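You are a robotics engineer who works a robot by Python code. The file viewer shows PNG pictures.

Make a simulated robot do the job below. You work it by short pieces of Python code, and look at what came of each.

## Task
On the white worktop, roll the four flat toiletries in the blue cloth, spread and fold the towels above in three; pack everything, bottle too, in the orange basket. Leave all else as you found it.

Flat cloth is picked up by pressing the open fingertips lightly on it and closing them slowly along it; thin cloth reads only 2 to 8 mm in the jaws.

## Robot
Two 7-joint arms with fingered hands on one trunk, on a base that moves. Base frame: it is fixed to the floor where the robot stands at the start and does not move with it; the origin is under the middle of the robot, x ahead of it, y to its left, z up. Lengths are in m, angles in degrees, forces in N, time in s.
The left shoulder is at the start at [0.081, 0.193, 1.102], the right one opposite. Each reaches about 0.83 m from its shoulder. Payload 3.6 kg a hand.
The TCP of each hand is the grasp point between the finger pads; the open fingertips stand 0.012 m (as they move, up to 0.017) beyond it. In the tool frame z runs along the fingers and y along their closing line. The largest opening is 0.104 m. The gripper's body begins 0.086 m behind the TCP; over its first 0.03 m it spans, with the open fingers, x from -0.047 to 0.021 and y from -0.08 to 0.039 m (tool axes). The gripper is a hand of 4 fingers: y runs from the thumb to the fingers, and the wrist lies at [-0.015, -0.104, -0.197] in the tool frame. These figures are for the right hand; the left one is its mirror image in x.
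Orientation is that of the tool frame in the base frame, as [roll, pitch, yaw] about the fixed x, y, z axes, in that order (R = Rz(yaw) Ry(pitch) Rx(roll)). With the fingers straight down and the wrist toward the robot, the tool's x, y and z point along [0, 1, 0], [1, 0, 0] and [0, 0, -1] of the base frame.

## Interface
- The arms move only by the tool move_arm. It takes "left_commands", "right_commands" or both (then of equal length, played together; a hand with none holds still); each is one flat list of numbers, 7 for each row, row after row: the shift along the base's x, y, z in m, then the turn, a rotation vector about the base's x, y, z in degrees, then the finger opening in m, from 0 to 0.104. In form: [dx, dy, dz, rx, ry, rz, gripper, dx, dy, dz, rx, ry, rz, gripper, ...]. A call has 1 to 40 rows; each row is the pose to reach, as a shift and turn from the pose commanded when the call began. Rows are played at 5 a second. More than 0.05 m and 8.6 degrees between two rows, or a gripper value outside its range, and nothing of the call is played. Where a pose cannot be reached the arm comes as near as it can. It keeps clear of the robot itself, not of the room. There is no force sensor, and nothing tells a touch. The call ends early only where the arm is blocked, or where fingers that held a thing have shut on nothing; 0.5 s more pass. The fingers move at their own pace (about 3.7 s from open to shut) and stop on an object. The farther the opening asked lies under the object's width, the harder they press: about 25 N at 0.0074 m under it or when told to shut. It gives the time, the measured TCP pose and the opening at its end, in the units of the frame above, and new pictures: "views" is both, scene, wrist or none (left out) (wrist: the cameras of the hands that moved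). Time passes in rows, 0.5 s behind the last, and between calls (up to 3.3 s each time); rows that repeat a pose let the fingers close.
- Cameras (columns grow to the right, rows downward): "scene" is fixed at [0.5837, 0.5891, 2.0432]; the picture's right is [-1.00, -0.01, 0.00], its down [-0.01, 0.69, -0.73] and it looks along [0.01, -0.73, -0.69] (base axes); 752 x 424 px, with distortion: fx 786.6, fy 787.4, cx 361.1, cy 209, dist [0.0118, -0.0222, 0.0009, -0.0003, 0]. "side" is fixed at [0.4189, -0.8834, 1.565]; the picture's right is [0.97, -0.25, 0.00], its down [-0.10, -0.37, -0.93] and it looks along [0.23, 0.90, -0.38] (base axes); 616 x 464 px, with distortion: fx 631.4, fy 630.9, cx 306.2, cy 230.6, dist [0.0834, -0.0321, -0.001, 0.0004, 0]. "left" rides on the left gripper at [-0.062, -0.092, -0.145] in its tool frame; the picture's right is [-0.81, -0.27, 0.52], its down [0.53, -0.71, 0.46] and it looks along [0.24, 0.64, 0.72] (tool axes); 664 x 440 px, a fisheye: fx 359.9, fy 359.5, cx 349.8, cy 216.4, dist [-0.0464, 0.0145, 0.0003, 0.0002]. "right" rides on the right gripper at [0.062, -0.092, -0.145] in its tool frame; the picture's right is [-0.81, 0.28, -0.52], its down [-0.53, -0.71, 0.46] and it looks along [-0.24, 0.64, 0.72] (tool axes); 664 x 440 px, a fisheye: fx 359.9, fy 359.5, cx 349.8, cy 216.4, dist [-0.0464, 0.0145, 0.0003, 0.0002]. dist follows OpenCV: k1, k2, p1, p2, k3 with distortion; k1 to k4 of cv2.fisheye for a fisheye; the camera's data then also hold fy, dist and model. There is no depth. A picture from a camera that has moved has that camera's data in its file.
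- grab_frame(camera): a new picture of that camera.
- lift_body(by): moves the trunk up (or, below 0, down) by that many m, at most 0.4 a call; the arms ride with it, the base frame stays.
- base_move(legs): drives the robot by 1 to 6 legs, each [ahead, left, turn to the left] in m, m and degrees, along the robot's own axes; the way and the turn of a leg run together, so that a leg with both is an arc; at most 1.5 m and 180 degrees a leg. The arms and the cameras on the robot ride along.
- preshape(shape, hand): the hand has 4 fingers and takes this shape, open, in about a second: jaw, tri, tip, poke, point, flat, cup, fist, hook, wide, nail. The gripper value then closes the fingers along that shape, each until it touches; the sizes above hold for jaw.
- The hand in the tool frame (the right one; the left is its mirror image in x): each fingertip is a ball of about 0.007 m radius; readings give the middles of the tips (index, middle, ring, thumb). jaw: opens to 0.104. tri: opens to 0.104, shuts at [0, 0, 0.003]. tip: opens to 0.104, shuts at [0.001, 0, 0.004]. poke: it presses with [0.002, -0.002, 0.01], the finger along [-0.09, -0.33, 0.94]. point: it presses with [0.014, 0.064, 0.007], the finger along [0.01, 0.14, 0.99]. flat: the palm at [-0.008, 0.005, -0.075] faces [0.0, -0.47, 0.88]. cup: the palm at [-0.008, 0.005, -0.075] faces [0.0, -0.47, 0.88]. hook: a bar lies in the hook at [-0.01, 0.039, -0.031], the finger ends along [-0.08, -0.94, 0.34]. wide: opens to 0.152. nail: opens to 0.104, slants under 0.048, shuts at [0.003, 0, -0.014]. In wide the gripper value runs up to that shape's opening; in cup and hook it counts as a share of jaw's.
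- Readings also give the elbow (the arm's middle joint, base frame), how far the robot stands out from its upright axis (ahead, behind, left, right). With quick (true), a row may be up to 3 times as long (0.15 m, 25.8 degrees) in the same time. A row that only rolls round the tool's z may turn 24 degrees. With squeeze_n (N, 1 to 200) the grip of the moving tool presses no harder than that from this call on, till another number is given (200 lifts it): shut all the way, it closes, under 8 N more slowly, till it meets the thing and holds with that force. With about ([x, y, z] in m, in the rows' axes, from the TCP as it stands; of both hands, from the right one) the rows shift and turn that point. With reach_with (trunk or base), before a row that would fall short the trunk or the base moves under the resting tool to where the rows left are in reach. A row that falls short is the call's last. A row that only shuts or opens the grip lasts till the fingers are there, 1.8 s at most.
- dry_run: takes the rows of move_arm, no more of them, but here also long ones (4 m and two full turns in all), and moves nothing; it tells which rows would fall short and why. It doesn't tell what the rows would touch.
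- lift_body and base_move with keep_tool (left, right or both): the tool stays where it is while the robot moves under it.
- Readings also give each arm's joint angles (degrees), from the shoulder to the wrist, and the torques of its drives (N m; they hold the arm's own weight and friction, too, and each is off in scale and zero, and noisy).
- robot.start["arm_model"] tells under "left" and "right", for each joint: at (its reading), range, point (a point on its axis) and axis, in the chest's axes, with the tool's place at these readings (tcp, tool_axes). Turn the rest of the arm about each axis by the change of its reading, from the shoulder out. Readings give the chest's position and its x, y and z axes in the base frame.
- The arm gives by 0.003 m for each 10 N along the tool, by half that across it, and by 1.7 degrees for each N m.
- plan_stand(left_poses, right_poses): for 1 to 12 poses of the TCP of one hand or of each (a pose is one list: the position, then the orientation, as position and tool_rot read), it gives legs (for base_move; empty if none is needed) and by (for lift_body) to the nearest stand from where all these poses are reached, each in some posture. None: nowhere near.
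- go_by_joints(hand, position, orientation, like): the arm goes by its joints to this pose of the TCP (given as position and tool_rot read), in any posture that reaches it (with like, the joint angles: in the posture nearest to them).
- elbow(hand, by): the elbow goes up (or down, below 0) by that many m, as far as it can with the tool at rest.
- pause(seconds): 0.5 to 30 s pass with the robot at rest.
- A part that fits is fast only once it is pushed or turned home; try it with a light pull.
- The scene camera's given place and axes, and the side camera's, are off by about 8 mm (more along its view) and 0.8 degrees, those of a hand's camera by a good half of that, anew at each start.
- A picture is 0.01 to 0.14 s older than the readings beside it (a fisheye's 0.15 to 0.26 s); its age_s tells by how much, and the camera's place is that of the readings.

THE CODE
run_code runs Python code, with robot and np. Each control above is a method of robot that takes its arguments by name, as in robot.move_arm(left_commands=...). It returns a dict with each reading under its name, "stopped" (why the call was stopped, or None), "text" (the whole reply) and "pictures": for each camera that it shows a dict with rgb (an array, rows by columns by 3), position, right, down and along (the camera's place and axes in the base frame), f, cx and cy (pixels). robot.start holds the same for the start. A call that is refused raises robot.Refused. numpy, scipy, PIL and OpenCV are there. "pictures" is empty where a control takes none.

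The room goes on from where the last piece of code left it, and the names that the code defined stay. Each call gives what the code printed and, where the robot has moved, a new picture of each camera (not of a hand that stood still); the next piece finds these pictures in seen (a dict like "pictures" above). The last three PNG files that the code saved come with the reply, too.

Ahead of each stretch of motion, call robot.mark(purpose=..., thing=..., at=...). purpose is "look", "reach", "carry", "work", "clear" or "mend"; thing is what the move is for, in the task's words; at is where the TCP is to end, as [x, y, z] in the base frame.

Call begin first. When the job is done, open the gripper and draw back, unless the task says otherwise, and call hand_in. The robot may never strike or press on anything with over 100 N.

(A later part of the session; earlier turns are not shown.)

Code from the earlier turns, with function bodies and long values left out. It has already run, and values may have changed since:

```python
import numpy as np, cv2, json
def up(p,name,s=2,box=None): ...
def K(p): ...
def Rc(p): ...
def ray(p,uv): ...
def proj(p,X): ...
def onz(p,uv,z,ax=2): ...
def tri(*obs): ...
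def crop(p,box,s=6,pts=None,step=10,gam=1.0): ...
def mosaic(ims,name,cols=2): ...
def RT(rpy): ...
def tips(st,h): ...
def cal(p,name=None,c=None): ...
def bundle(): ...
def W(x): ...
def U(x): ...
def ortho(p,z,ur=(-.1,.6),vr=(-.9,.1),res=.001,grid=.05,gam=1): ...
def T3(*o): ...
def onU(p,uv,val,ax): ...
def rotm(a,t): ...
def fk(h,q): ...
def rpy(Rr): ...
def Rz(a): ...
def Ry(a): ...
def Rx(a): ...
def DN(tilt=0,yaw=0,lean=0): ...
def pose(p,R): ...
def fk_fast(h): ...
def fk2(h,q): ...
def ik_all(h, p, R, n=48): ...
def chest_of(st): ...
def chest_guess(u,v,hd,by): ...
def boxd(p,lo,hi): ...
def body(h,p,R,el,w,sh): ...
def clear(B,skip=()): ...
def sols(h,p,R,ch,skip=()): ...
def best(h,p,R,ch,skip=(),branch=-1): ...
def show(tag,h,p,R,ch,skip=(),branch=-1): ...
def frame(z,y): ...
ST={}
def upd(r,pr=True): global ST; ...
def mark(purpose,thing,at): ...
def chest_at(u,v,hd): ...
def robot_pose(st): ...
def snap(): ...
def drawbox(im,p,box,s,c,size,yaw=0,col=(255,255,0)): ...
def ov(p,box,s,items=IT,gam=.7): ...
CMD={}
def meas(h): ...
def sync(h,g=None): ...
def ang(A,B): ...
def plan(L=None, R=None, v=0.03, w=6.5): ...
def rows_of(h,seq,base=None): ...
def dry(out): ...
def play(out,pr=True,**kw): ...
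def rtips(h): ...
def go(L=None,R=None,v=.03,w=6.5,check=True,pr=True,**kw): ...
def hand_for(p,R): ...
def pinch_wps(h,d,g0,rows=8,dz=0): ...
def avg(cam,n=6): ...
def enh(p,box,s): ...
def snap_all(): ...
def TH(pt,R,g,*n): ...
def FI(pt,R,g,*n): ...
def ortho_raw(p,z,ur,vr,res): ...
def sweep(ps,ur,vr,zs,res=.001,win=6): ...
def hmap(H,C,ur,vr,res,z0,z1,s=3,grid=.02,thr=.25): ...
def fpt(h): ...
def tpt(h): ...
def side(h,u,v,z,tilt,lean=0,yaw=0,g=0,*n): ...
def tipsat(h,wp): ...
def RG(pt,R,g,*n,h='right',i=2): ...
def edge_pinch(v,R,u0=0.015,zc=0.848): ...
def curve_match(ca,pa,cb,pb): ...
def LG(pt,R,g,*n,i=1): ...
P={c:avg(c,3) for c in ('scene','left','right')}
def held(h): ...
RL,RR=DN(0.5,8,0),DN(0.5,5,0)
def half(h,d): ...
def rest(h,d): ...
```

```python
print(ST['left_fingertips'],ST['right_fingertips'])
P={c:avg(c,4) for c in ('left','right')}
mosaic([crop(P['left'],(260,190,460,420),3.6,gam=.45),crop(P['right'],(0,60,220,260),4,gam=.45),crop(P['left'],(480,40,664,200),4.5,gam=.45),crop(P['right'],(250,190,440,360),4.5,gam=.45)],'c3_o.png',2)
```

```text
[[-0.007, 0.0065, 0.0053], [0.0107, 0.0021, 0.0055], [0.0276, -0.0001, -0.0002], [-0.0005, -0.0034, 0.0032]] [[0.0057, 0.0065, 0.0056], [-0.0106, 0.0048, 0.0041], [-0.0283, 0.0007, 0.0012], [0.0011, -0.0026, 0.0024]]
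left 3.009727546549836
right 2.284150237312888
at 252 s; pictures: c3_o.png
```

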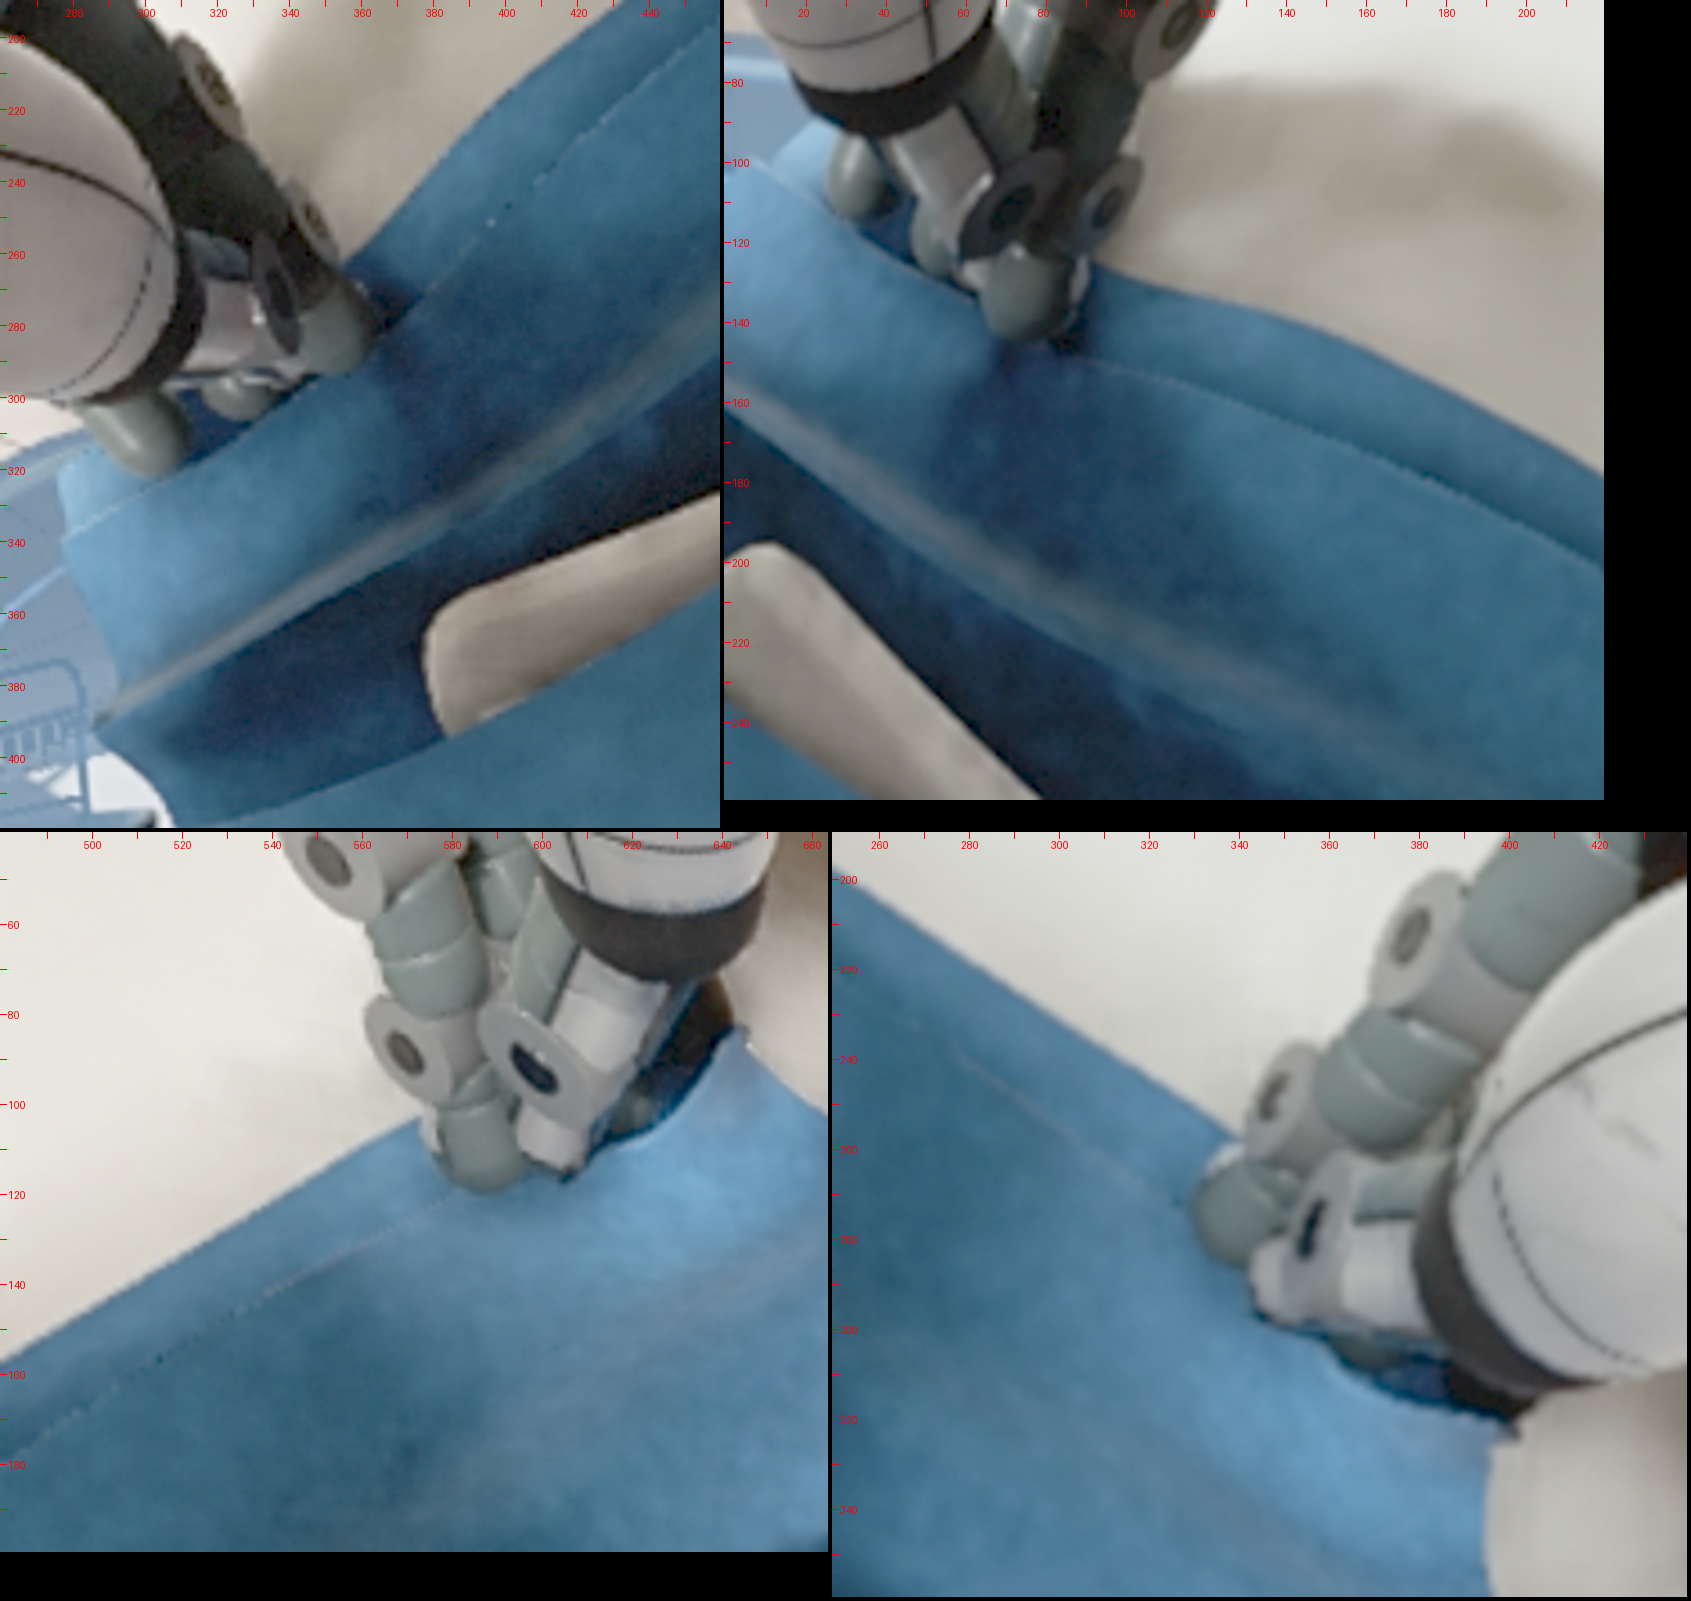

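```python
mark('work','blue cloth',(0.256,-0.04,0.875))
try:
    r=go([((0.258,-0.04,0.872),DN(3,4,-2),0,3)],[((0.284,-0.205,0.875),DN(3,5,2),0,3)])
except Exception as e:
    sync('left',0); sync('right',0)
print(held('left'),held('right'))
P={c:avg(c,3) for c in ('scene','left','right')}
mosaic([ortho(cal(P[c]),0.845,(0.14,.4),(-.3,.04),.0005,gam=.55) for c in ('left','right')],'c3_p.png',2)
```

```text
STOPPED: stopped in row 2 (left hand): the held thing left the tool; the commanded pose is now the measured one
left joints allow a turn about the tool's z of : [40.0, -40.0]
right joints allow a turn about the tool's z of : [80.0, -90.0]
stopped in row 2 (left hand) : the held thing left the tool; the commanded pose is now the measured one
left [ 0.2628 -0.0394  0.8602] z [ 0.03 -0.01 -1.  ] y [0.99 0.1  0.03] open 0.0 q [87, 37, -98, 94, 30, -61, 86] el [0.   0.19 1.16]
right [ 0.2909 -0.2053  0.8606] z [ 0.03  0.02 -1.  ] y [1.   0.08 0.03] open 0.0 q [76, 23, -79, 81, 27, -61, 63] el [ 0.01 -0.46  1.1 ]
  off left [ 0.0048  0.0006 -0.0118] 2.9
  off right [ 0.0069 -0.0003 -0.0144] 1.8
time: 253.2
left_position: [0.7666, -0.0801, 0.8602]
left_tool_rot: [178.5, 0.6, 86.2]
left_opening: 0.0
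left_shape: jaw
left_fingertips: [[-0.0038, 0.0016, 0.0039], [0.0118, 0.0041, 0.0047], [0.0276, -0.0001, -0.0002], [0.0029, 0.0051, 0.0013]]
left_joint angles: [86.9, 37.4, -98.4, 94.4, 29.5, -61.0, 85.8]
left_joint torques: [17.23, 2.55, 6.92, 1.59, -0.27, 0.19, 0.04]
left_elbow: [0.549, 0.1911, 1.159]
right_position: [0.766, -0.2483, 0.8606]
right_tool_rot: [178.4, -0.9, 85.0]
right_opening: 0.0
right_shape: jaw
right_fingertips: [[0.0074, 0.0057, 0.0048], [-0.012, -0.0002, 0.0048], [-0.0272, 0.0003, -0.0003], [-0.0013, 0.0006, 0.0019]]
right_joint angles: [75.5, 22.9, -79.0, 81.3, 27.2, -61.0, 63.1]
right_joint torques: [14.44, 0.44, 6.22, 3.1, -0.44, 0.27, -0.09]
right_elbow: [0.443, -0.447, 1.103]
left joints allow a turn about the tool's z of: [40.0, -40.0]
right joints allow a turn about the tool's z of: [80.0, -90.0]
trunk travel left (down, up): [-0.484, 0.052]
robot x, y, heading: [0.2058, -0.1139, -10.0]
stands out: [0.62, 0.26, 0.43, 0.36]
chest position: [0.2245, -0.1155, 1.2657]
chest axes: [[0.9349, -0.1689, -0.3123], [0.1778, 0.9841, 0.0002], [0.3073, -0.0557, 0.95]]
stopped in row 2 (left hand): the held thing left the tool; the commanded pose is now the measured one
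-0.0023 0.0022
scene 2.0057927288237654
left 3.4850618382621397
right 1.5962258123402702
at 258 s; pictures: scene, right, left, side, c3_p.png
```

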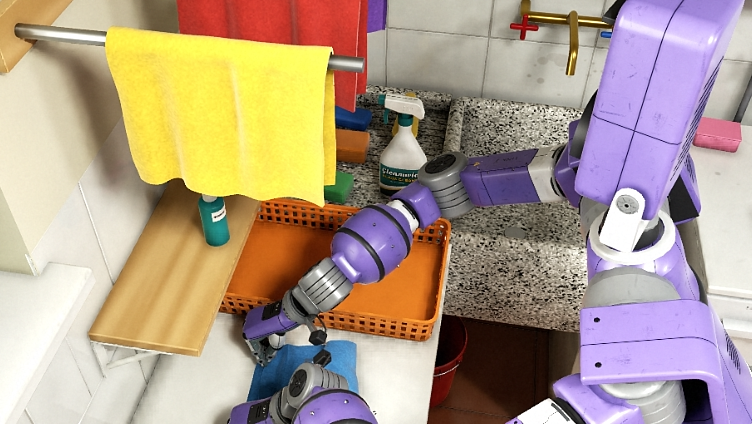

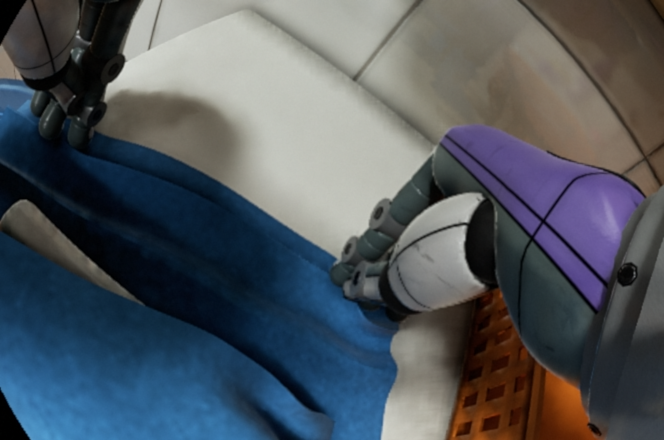

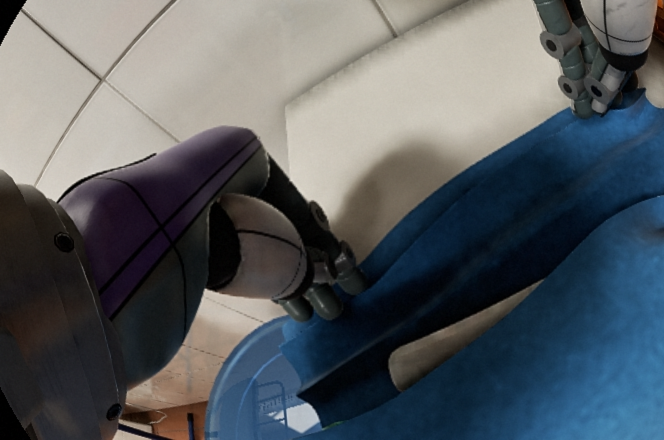

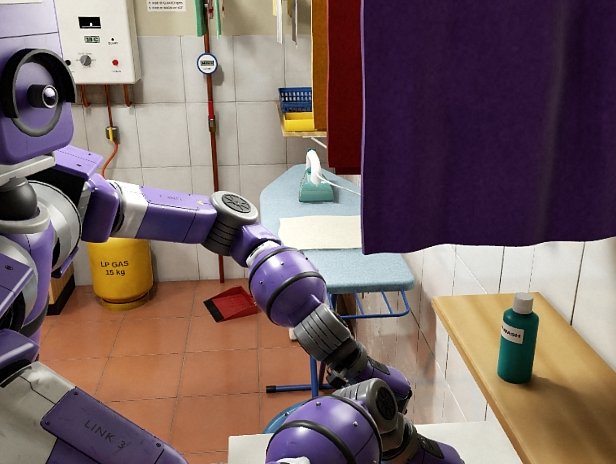

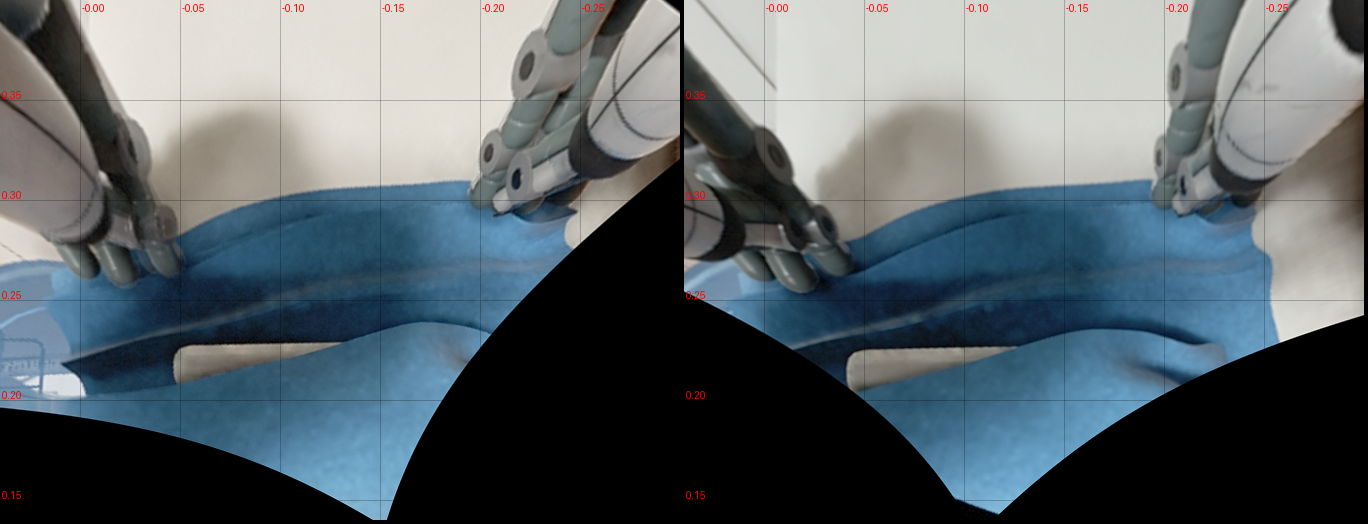

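```python
P0=P
sync('left',0); sync('right',0)
mark('mend','blue cloth',(0.26,-0.04,0.885))
r=go([((0.262,-0.04,0.875),DN(-6,4,-2),0.012,2),((0.258,-0.04,0.888),DN(-14,4,-3),0.04,5)],[((0.29,-0.205,0.875),DN(-6,4,2),0.012,2),((0.286,-0.203,0.888),DN(-14,4,3),0.04,5)],squeeze_n=12)
P={c:avg(c,4) for c in ('scene','left','right')}
mosaic([ortho(cal(P[c]),0.845,(0.1,.36),(-.3,.04),.0005,gam=.55) for c in ('left','right')],'c3_q.png',2)
crop(P['scene'],(230,325,380,424),8,gam=.7).save('c3_r.png')
```

```text
left joints allow a turn about the tool's z of : [90.0, -90.0]
right joints allow a turn about the tool's z of : [70.0, -70.0]
left [ 0.2583 -0.0399  0.888 ] z [-0.23 -0.07 -0.97] y [ 0.97  0.06 -0.24] open 0.0302 q [92, 36, -95, 87, 57, -62, 66] el [0.01 0.19 1.18]
right [ 0.2858 -0.2024  0.8886] z [-0.24  0.03 -0.97] y [ 0.97  0.07 -0.24] open 0.0377 q [81, 18, -75, 71, 49, -70, 50] el [ 0.03 -0.43  1.13]
scene 1.2790085976180918
left 2.4128046276013144
right 4.947468282219789
at 261 s; pictures: scene, right, left, side, c3_q.png, c3_r.png
```

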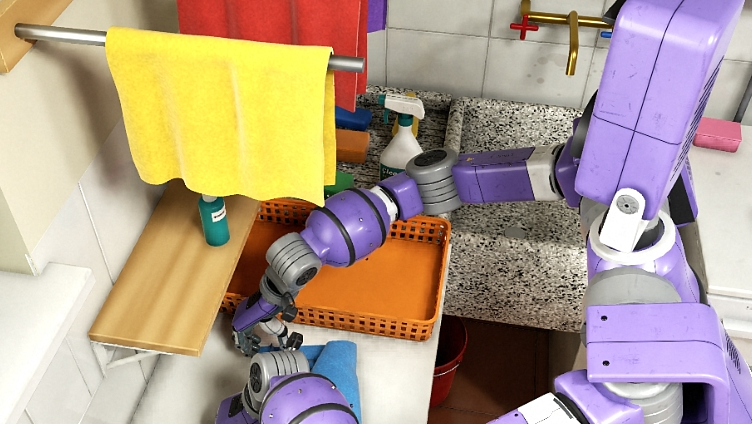

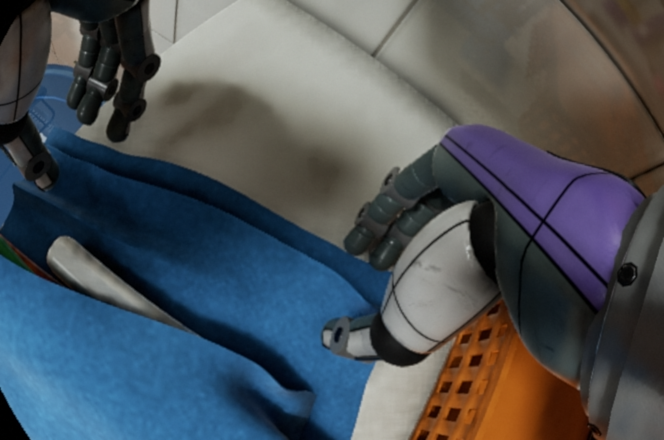

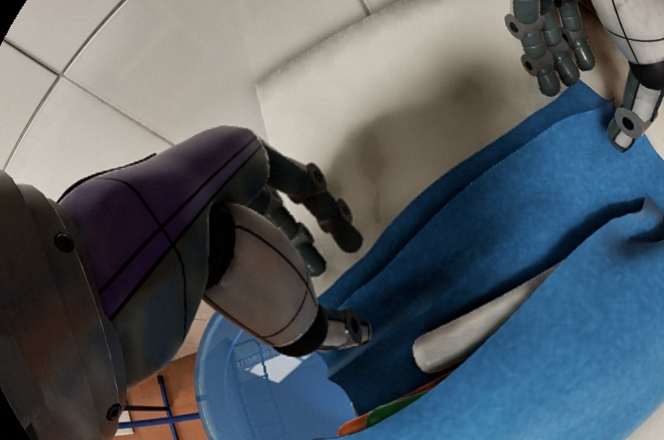

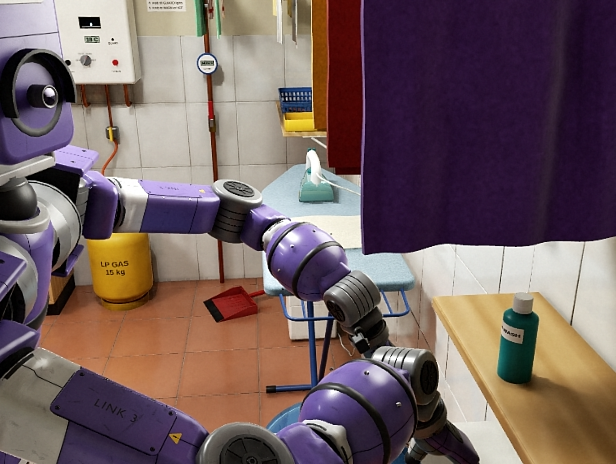

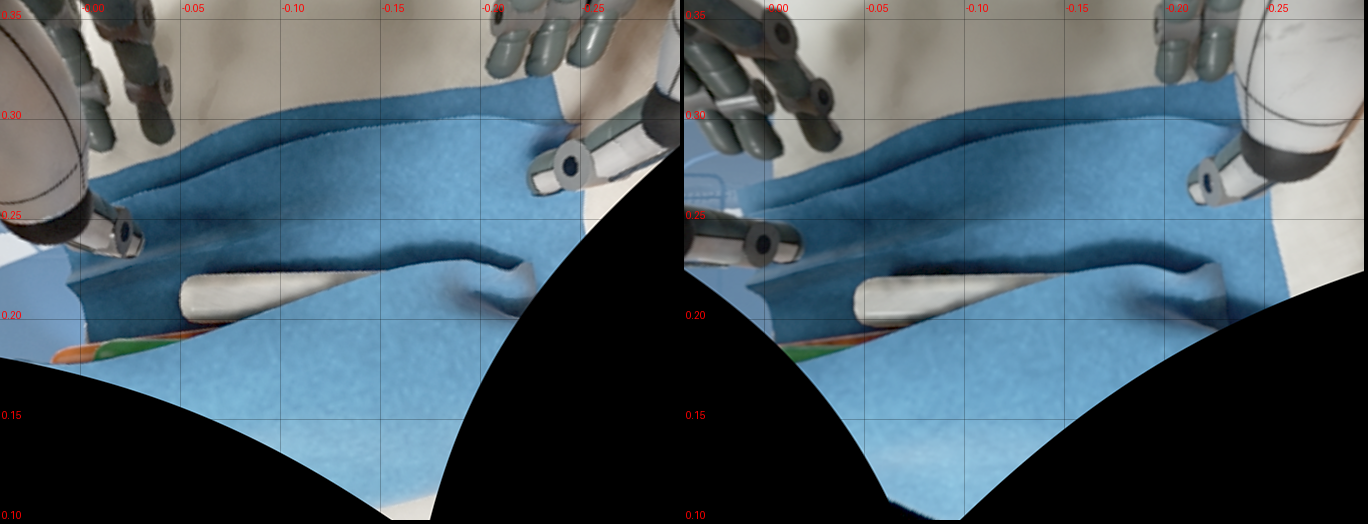

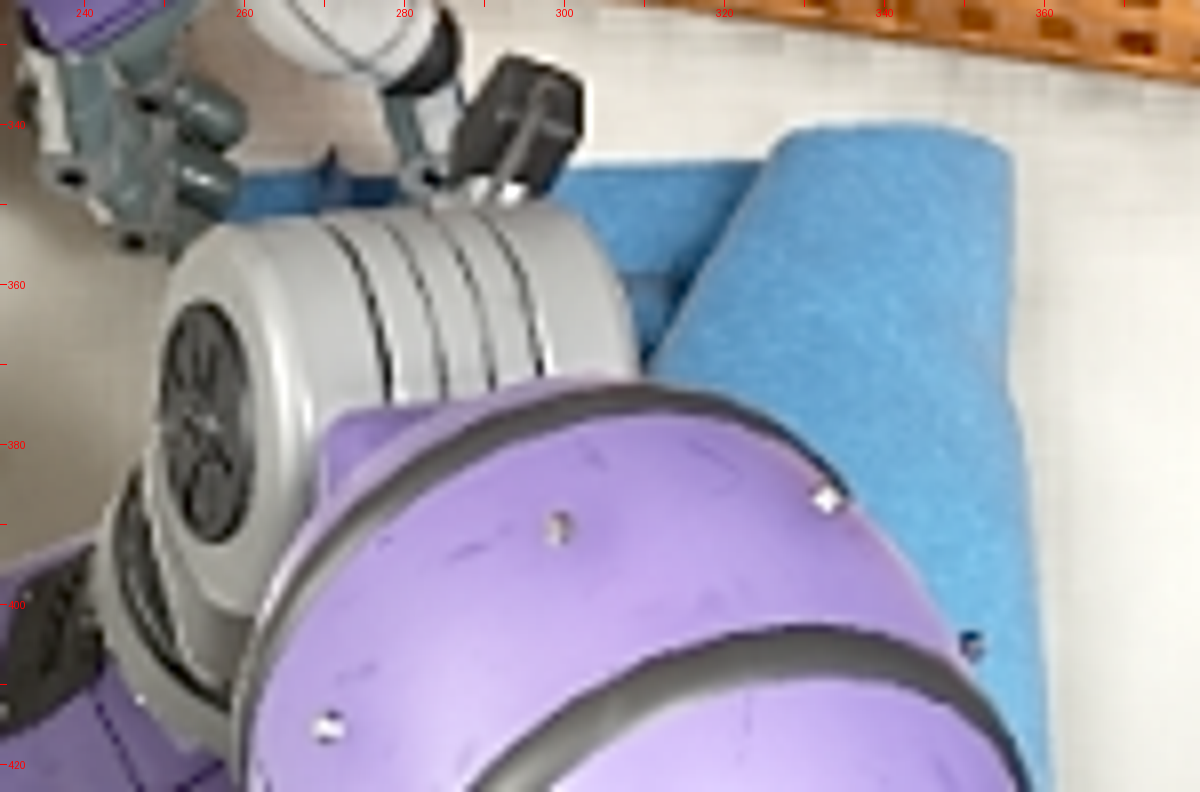

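```python
cl,cr=cal(P['left']),cal(P['right'])
mosaic([crop(P['left'],(300,300,500,440),5,gam=.55),crop(P['right'],(0,170,160,330),4.4,gam=.55)],'c3_s.png',2)
mosaic([crop(P0['left'],(280,320,460,440),5,gam=.55),crop(P0['right'],(0,150,160,300),4.4,gam=.55)],'c3_t.png',2)
for z in (.855,.864,.88): print(z,[onU(cl,q,z,2).round(3).tolist() for q in [(339,433),(368,420),(413,348)]])
```

```text
0.855 [[0.182, 0.008, 0.855], [0.185, -0.013, 0.855], [0.217, -0.054, 0.855]]
0.864 [[0.183, 0.003, 0.864], [0.186, -0.017, 0.864], [0.217, -0.056, 0.864]]
0.88 [[0.186, -0.006, 0.88], [0.188, -0.024, 0.88], [0.216, -0.06, 0.88]]
at 261 s; pictures: c3_s.png, c3_t.png
```

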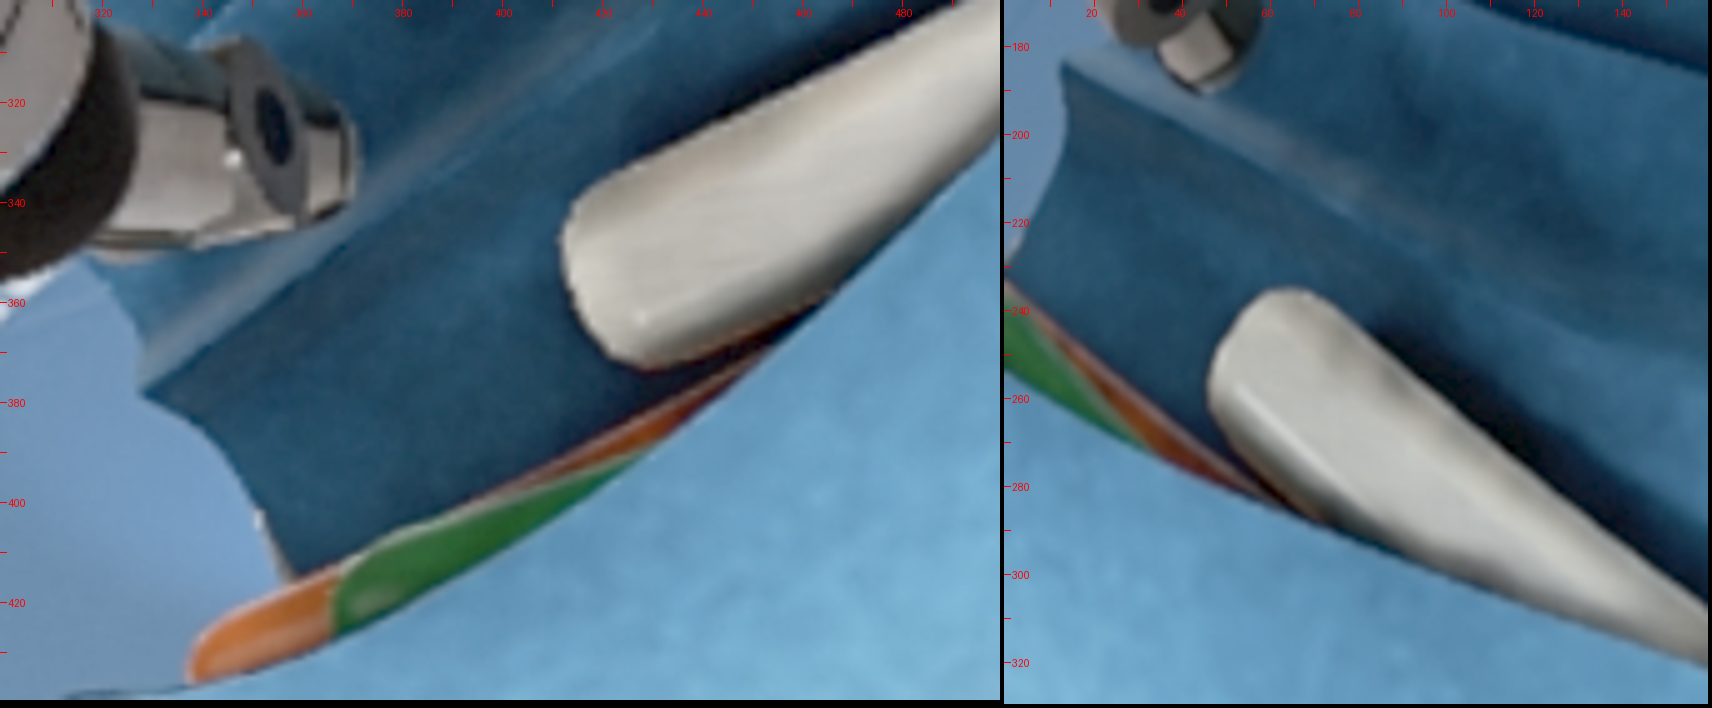

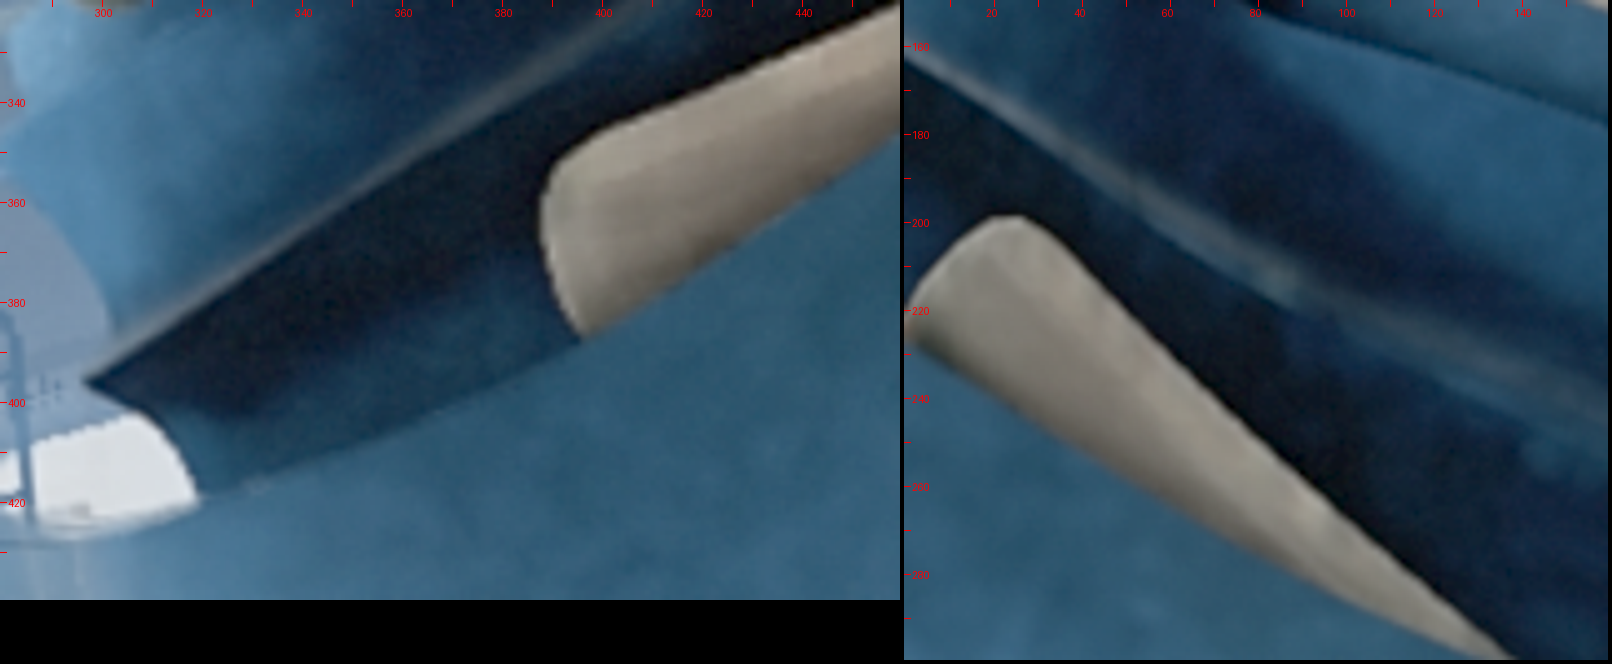

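```python
Rl=DN(-27,0,-6); Rr=DN(-14,6,0)
L=[LG((0.26,0.02,0.895),DN(-22,0,-5),0.07,7,i=0),LG((0.19,0.028,0.872),Rl,0.088,4,i=0),LG((0.179,0.022,0.854),Rl,0.088,2,i=0),LG((0.179,-0.046,0.854),Rl,0.088,10,i=0),LG((0.185,-0.036,0.86),Rl,0.088,2,i=0)]
R=[RG((0.31,-0.21,0.866),Rr,0.04,7,i=1),RG((0.311,-0.21,0.858),Rr,0.04,4,i=1),RG((0.311,-0.21,0.847),Rr,0.04,2,i=1),RG((0.340,-0.212,0.847),Rr,0.04,10,i=1),RG((0.342,-0.212,0.858),Rr,0.04,2,i=1)]
for w in L: print(tipsat('left',w).round(3).tolist())
mark('mend','sun cream',L[3][0])
r=go(L,R); print(rtips('left'),rtips('right'))
```

```text
[[0.26, 0.02, 0.895], [0.259, 0.037, 0.893], [0.261, 0.054, 0.896], [0.181, 0.026, 0.927]]
[[0.19, 0.028, 0.872], [0.189, 0.045, 0.87], [0.191, 0.062, 0.872], [0.098, 0.034, 0.919]]
[[0.179, 0.022, 0.854], [0.178, 0.039, 0.852], [0.18, 0.056, 0.854], [0.087, 0.028, 0.901]]
[[0.179, -0.046, 0.854], [0.178, -0.029, 0.852], [0.18, -0.012, 0.854], [0.087, -0.04, 0.901]]
[[0.185, -0.036, 0.86], [0.184, -0.019, 0.858], [0.186, -0.002, 0.86], [0.093, -0.03, 0.907]]
left joints allow a turn about the tool's z of : [130.0, -80.0]
right joints allow a turn about the tool's z of : [50.0, -50.0]
left [ 0.1417 -0.0295  0.8859] z [-0.45 -0.11 -0.89] y [ 0.89  0.   -0.45] open 0.0876 q [92, 47, -97, 105, 66, -66, 67] el [-0.02  0.23  1.19]
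right [ 0.316  -0.2037  0.8691] z [-0.24 -0.02 -0.97] y [ 0.97  0.11 -0.24] open 0.04 q [82, 12, -75, 57, 49, -65, 40] el [ 0.03 -0.4   1.13]
[[ 0.1846 -0.0356  0.8601]
 [ 0.1848 -0.0189  0.8581]
 [ 0.1866 -0.0015  0.8594]
 [ 0.0941 -0.0298  0.9073]] [[ 0.3413 -0.1944  0.8586]
 [ 0.3425 -0.2116  0.8582]
 [ 0.3457 -0.2278  0.8626]
 [ 0.2882 -0.2067  0.8727]]
at 266 s; pictures: scene, right, left, side
```

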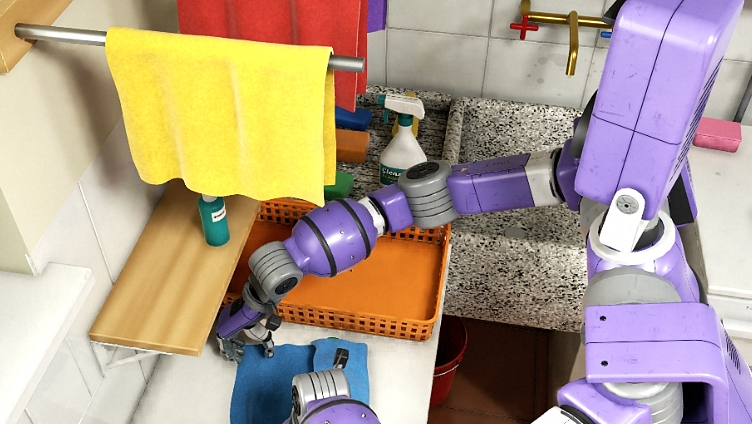

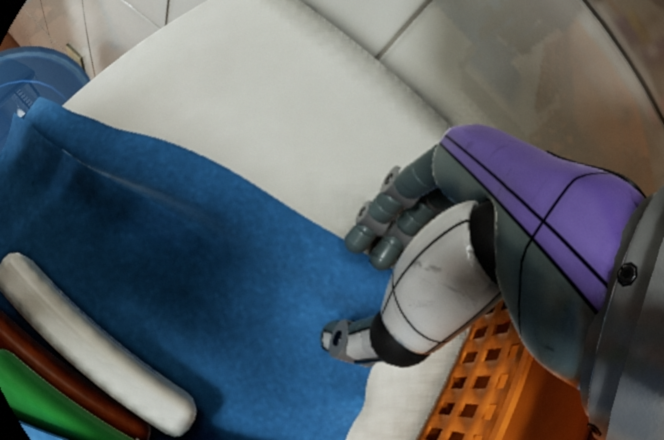

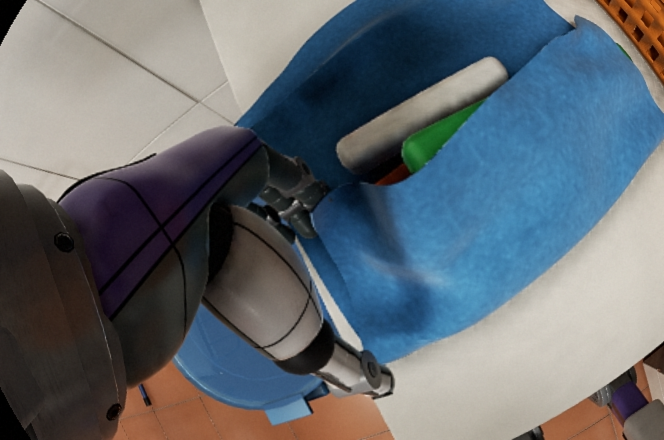

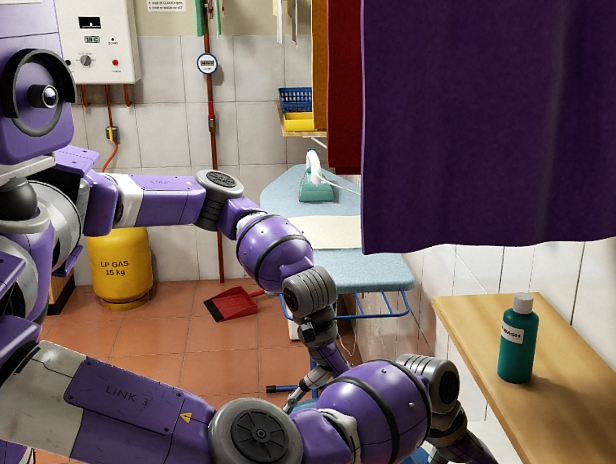

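```python
P=snap()
mosaic([ortho(cal(P[c]),0.87,(0.06,.38),(-.3,.04),.0005,gam=.55) for c in ('left','right')],'c3_u.png',2)
mosaic([crop(P['left'],(230,100,480,330),3.6,gam=.55),crop(P['scene'],(215,325,385,424),5.5,gam=.7)],'c3_v.png',2)
```

```text
at 266 s; pictures: c3_u.png, c3_v.png
```

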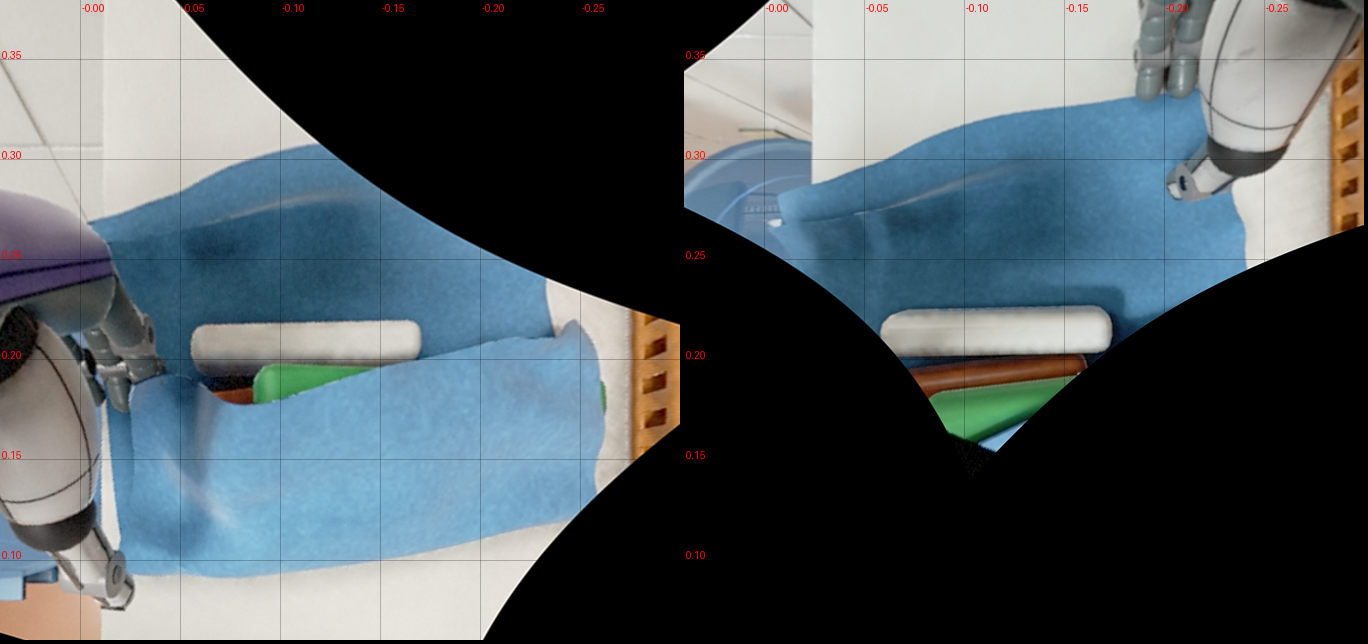

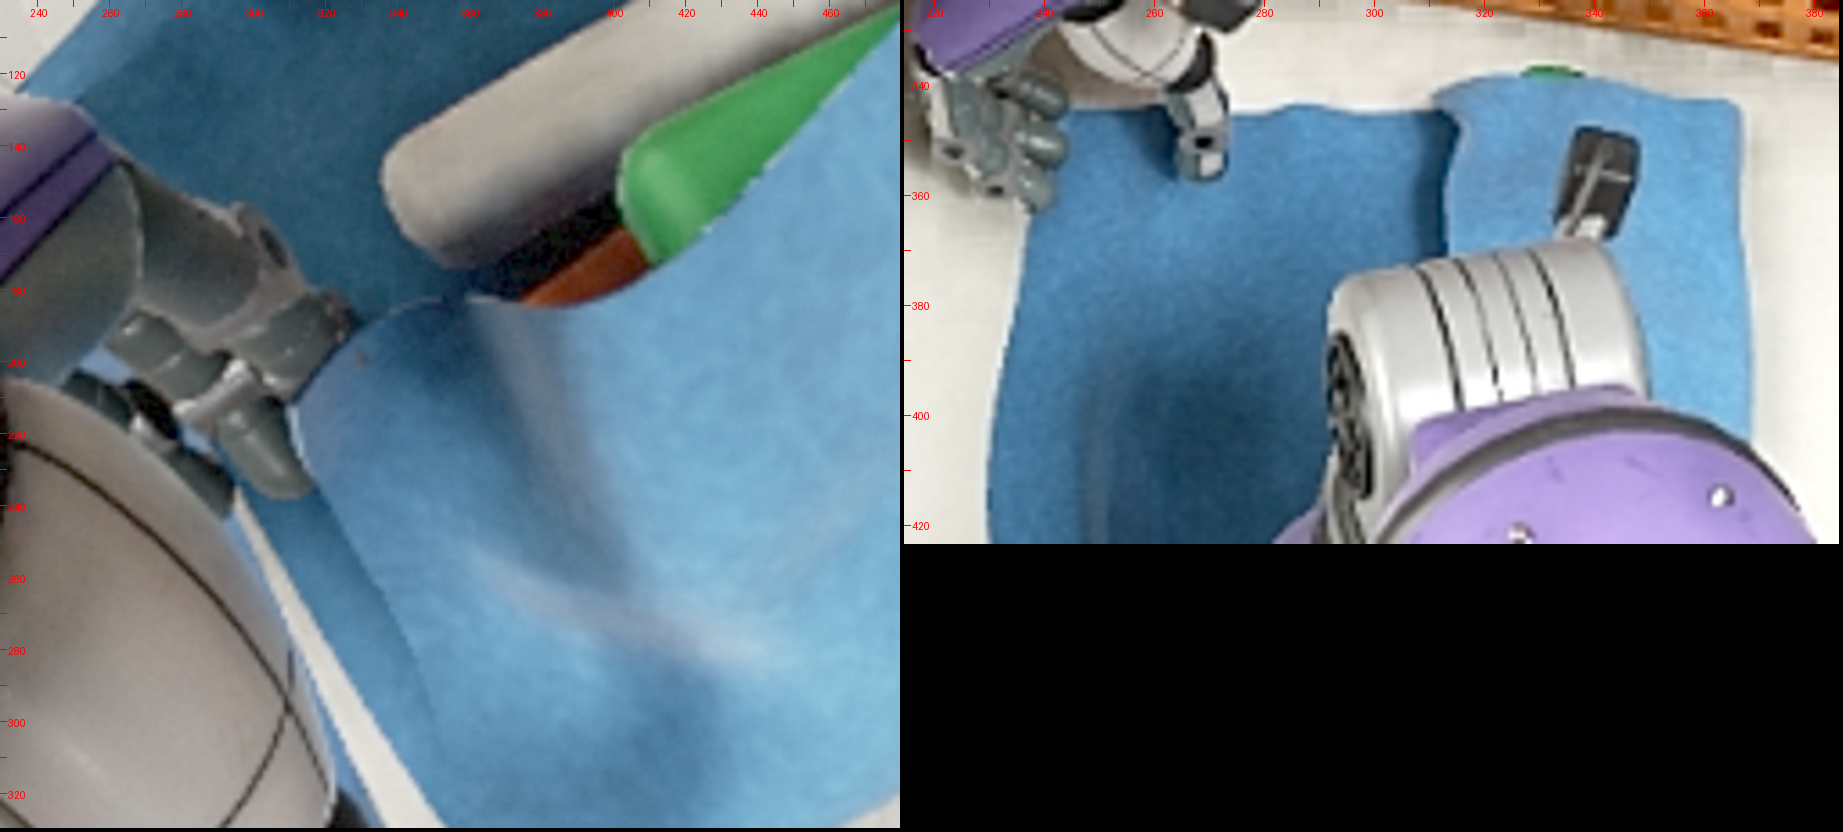

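```python
Rl=DN(-27,0,-6); Rr=DN(-27,0,10)
L=[LG((0.18,-0.04,0.872),Rl,0.075,3,i=0),LG((0.174,-0.052,0.877),Rl,0.06,4,i=0),(None,None,None,3)]
R=[RG((0.32,-0.21,0.88),DN(-20,3,5),0.055,3,i=1),RG((0.25,-0.215,0.875),Rr,0.075,4,i=1),RG((0.228,-0.216,0.853),Rr,0.09,3,i=1)]
mark('mend','blue cloth',R[-1][0])
r=go(L,R); print(rtips('left'),rtips('right'))
```

```text
left joints allow a turn about the tool's z of : [140.0, -130.0]
right joints allow a turn about the tool's z of : [90.0, -100.0]
left [ 0.1429 -0.0451  0.8963] z [-0.45 -0.1  -0.89] y [ 0.89  0.   -0.45] open 0.0592 q [92, 45, -96, 106, 67, -68, 69] el [-0.01  0.23  1.19]
right [ 0.1846 -0.2057  0.8821] z [-0.45  0.17 -0.88] y [ 0.89  0.01 -0.45] open 0.0905 q [75, 28, -72, 90, 57, -78, 62] el [-0.   -0.48  1.11]
[[ 0.1747 -0.0515  0.876 ]
 [ 0.1731 -0.0349  0.8744]
 [ 0.1746 -0.0172  0.877 ]
 [ 0.1076 -0.0457  0.9106]] [[ 0.2297 -0.1994  0.8559]
 [ 0.2283 -0.2147  0.8528]
 [ 0.2284 -0.2335  0.8532]
 [ 0.1358 -0.2051  0.9033]]
at 269 s; pictures: scene, right, left, side
```

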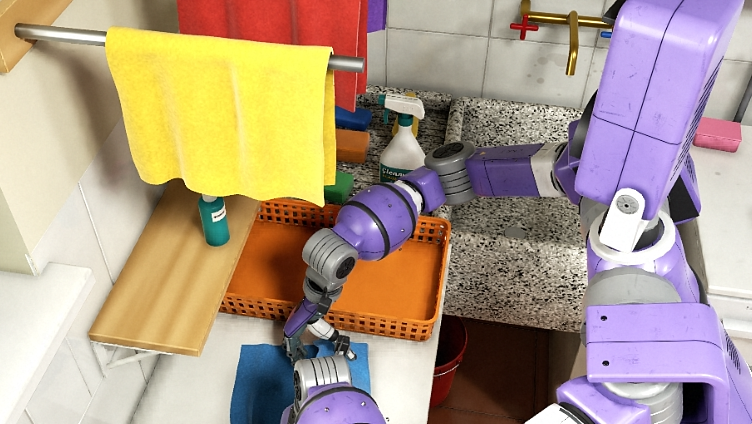

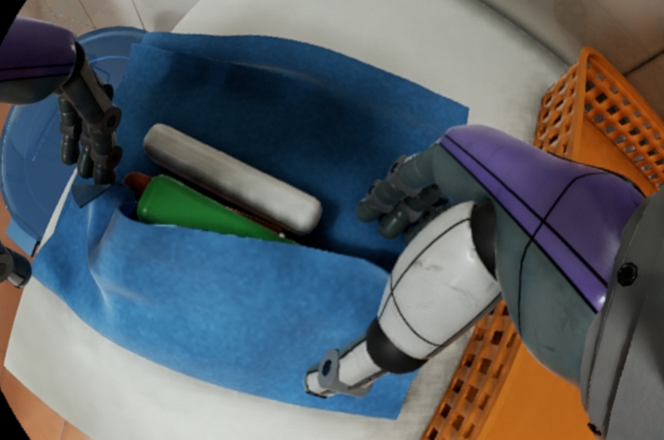

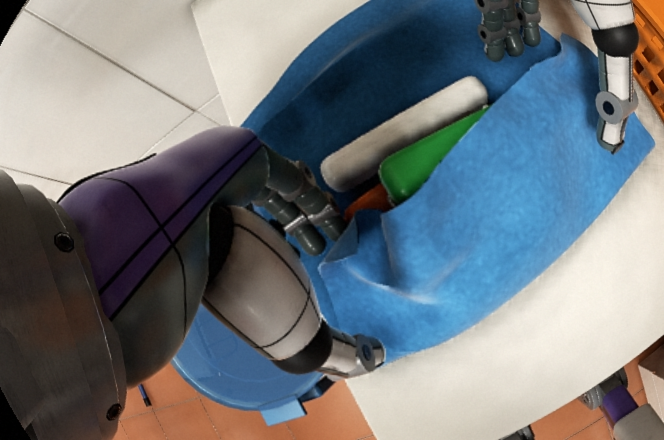

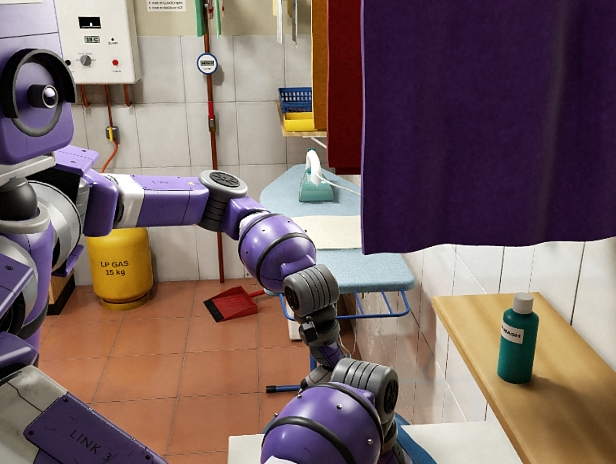

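```python
P={c:avg(c,3) for c in ('left','right')}
cl,cr=cal(P['left']),cal(P['right'])
mosaic([crop(P['left'],(280,160,460,330),4.8,gam=.55),crop(P['right'],(30,140,210,320),4.6,gam=.55),crop(P['left'],(450,10,640,160),4.5,gam=.55),crop(P['right'],(270,170,450,320),4.5,gam=.55)],'c3_w.png',2)
```

```text
left 5.485250091274188
right 3.9084189028842644
at 269 s; pictures: c3_w.png
```

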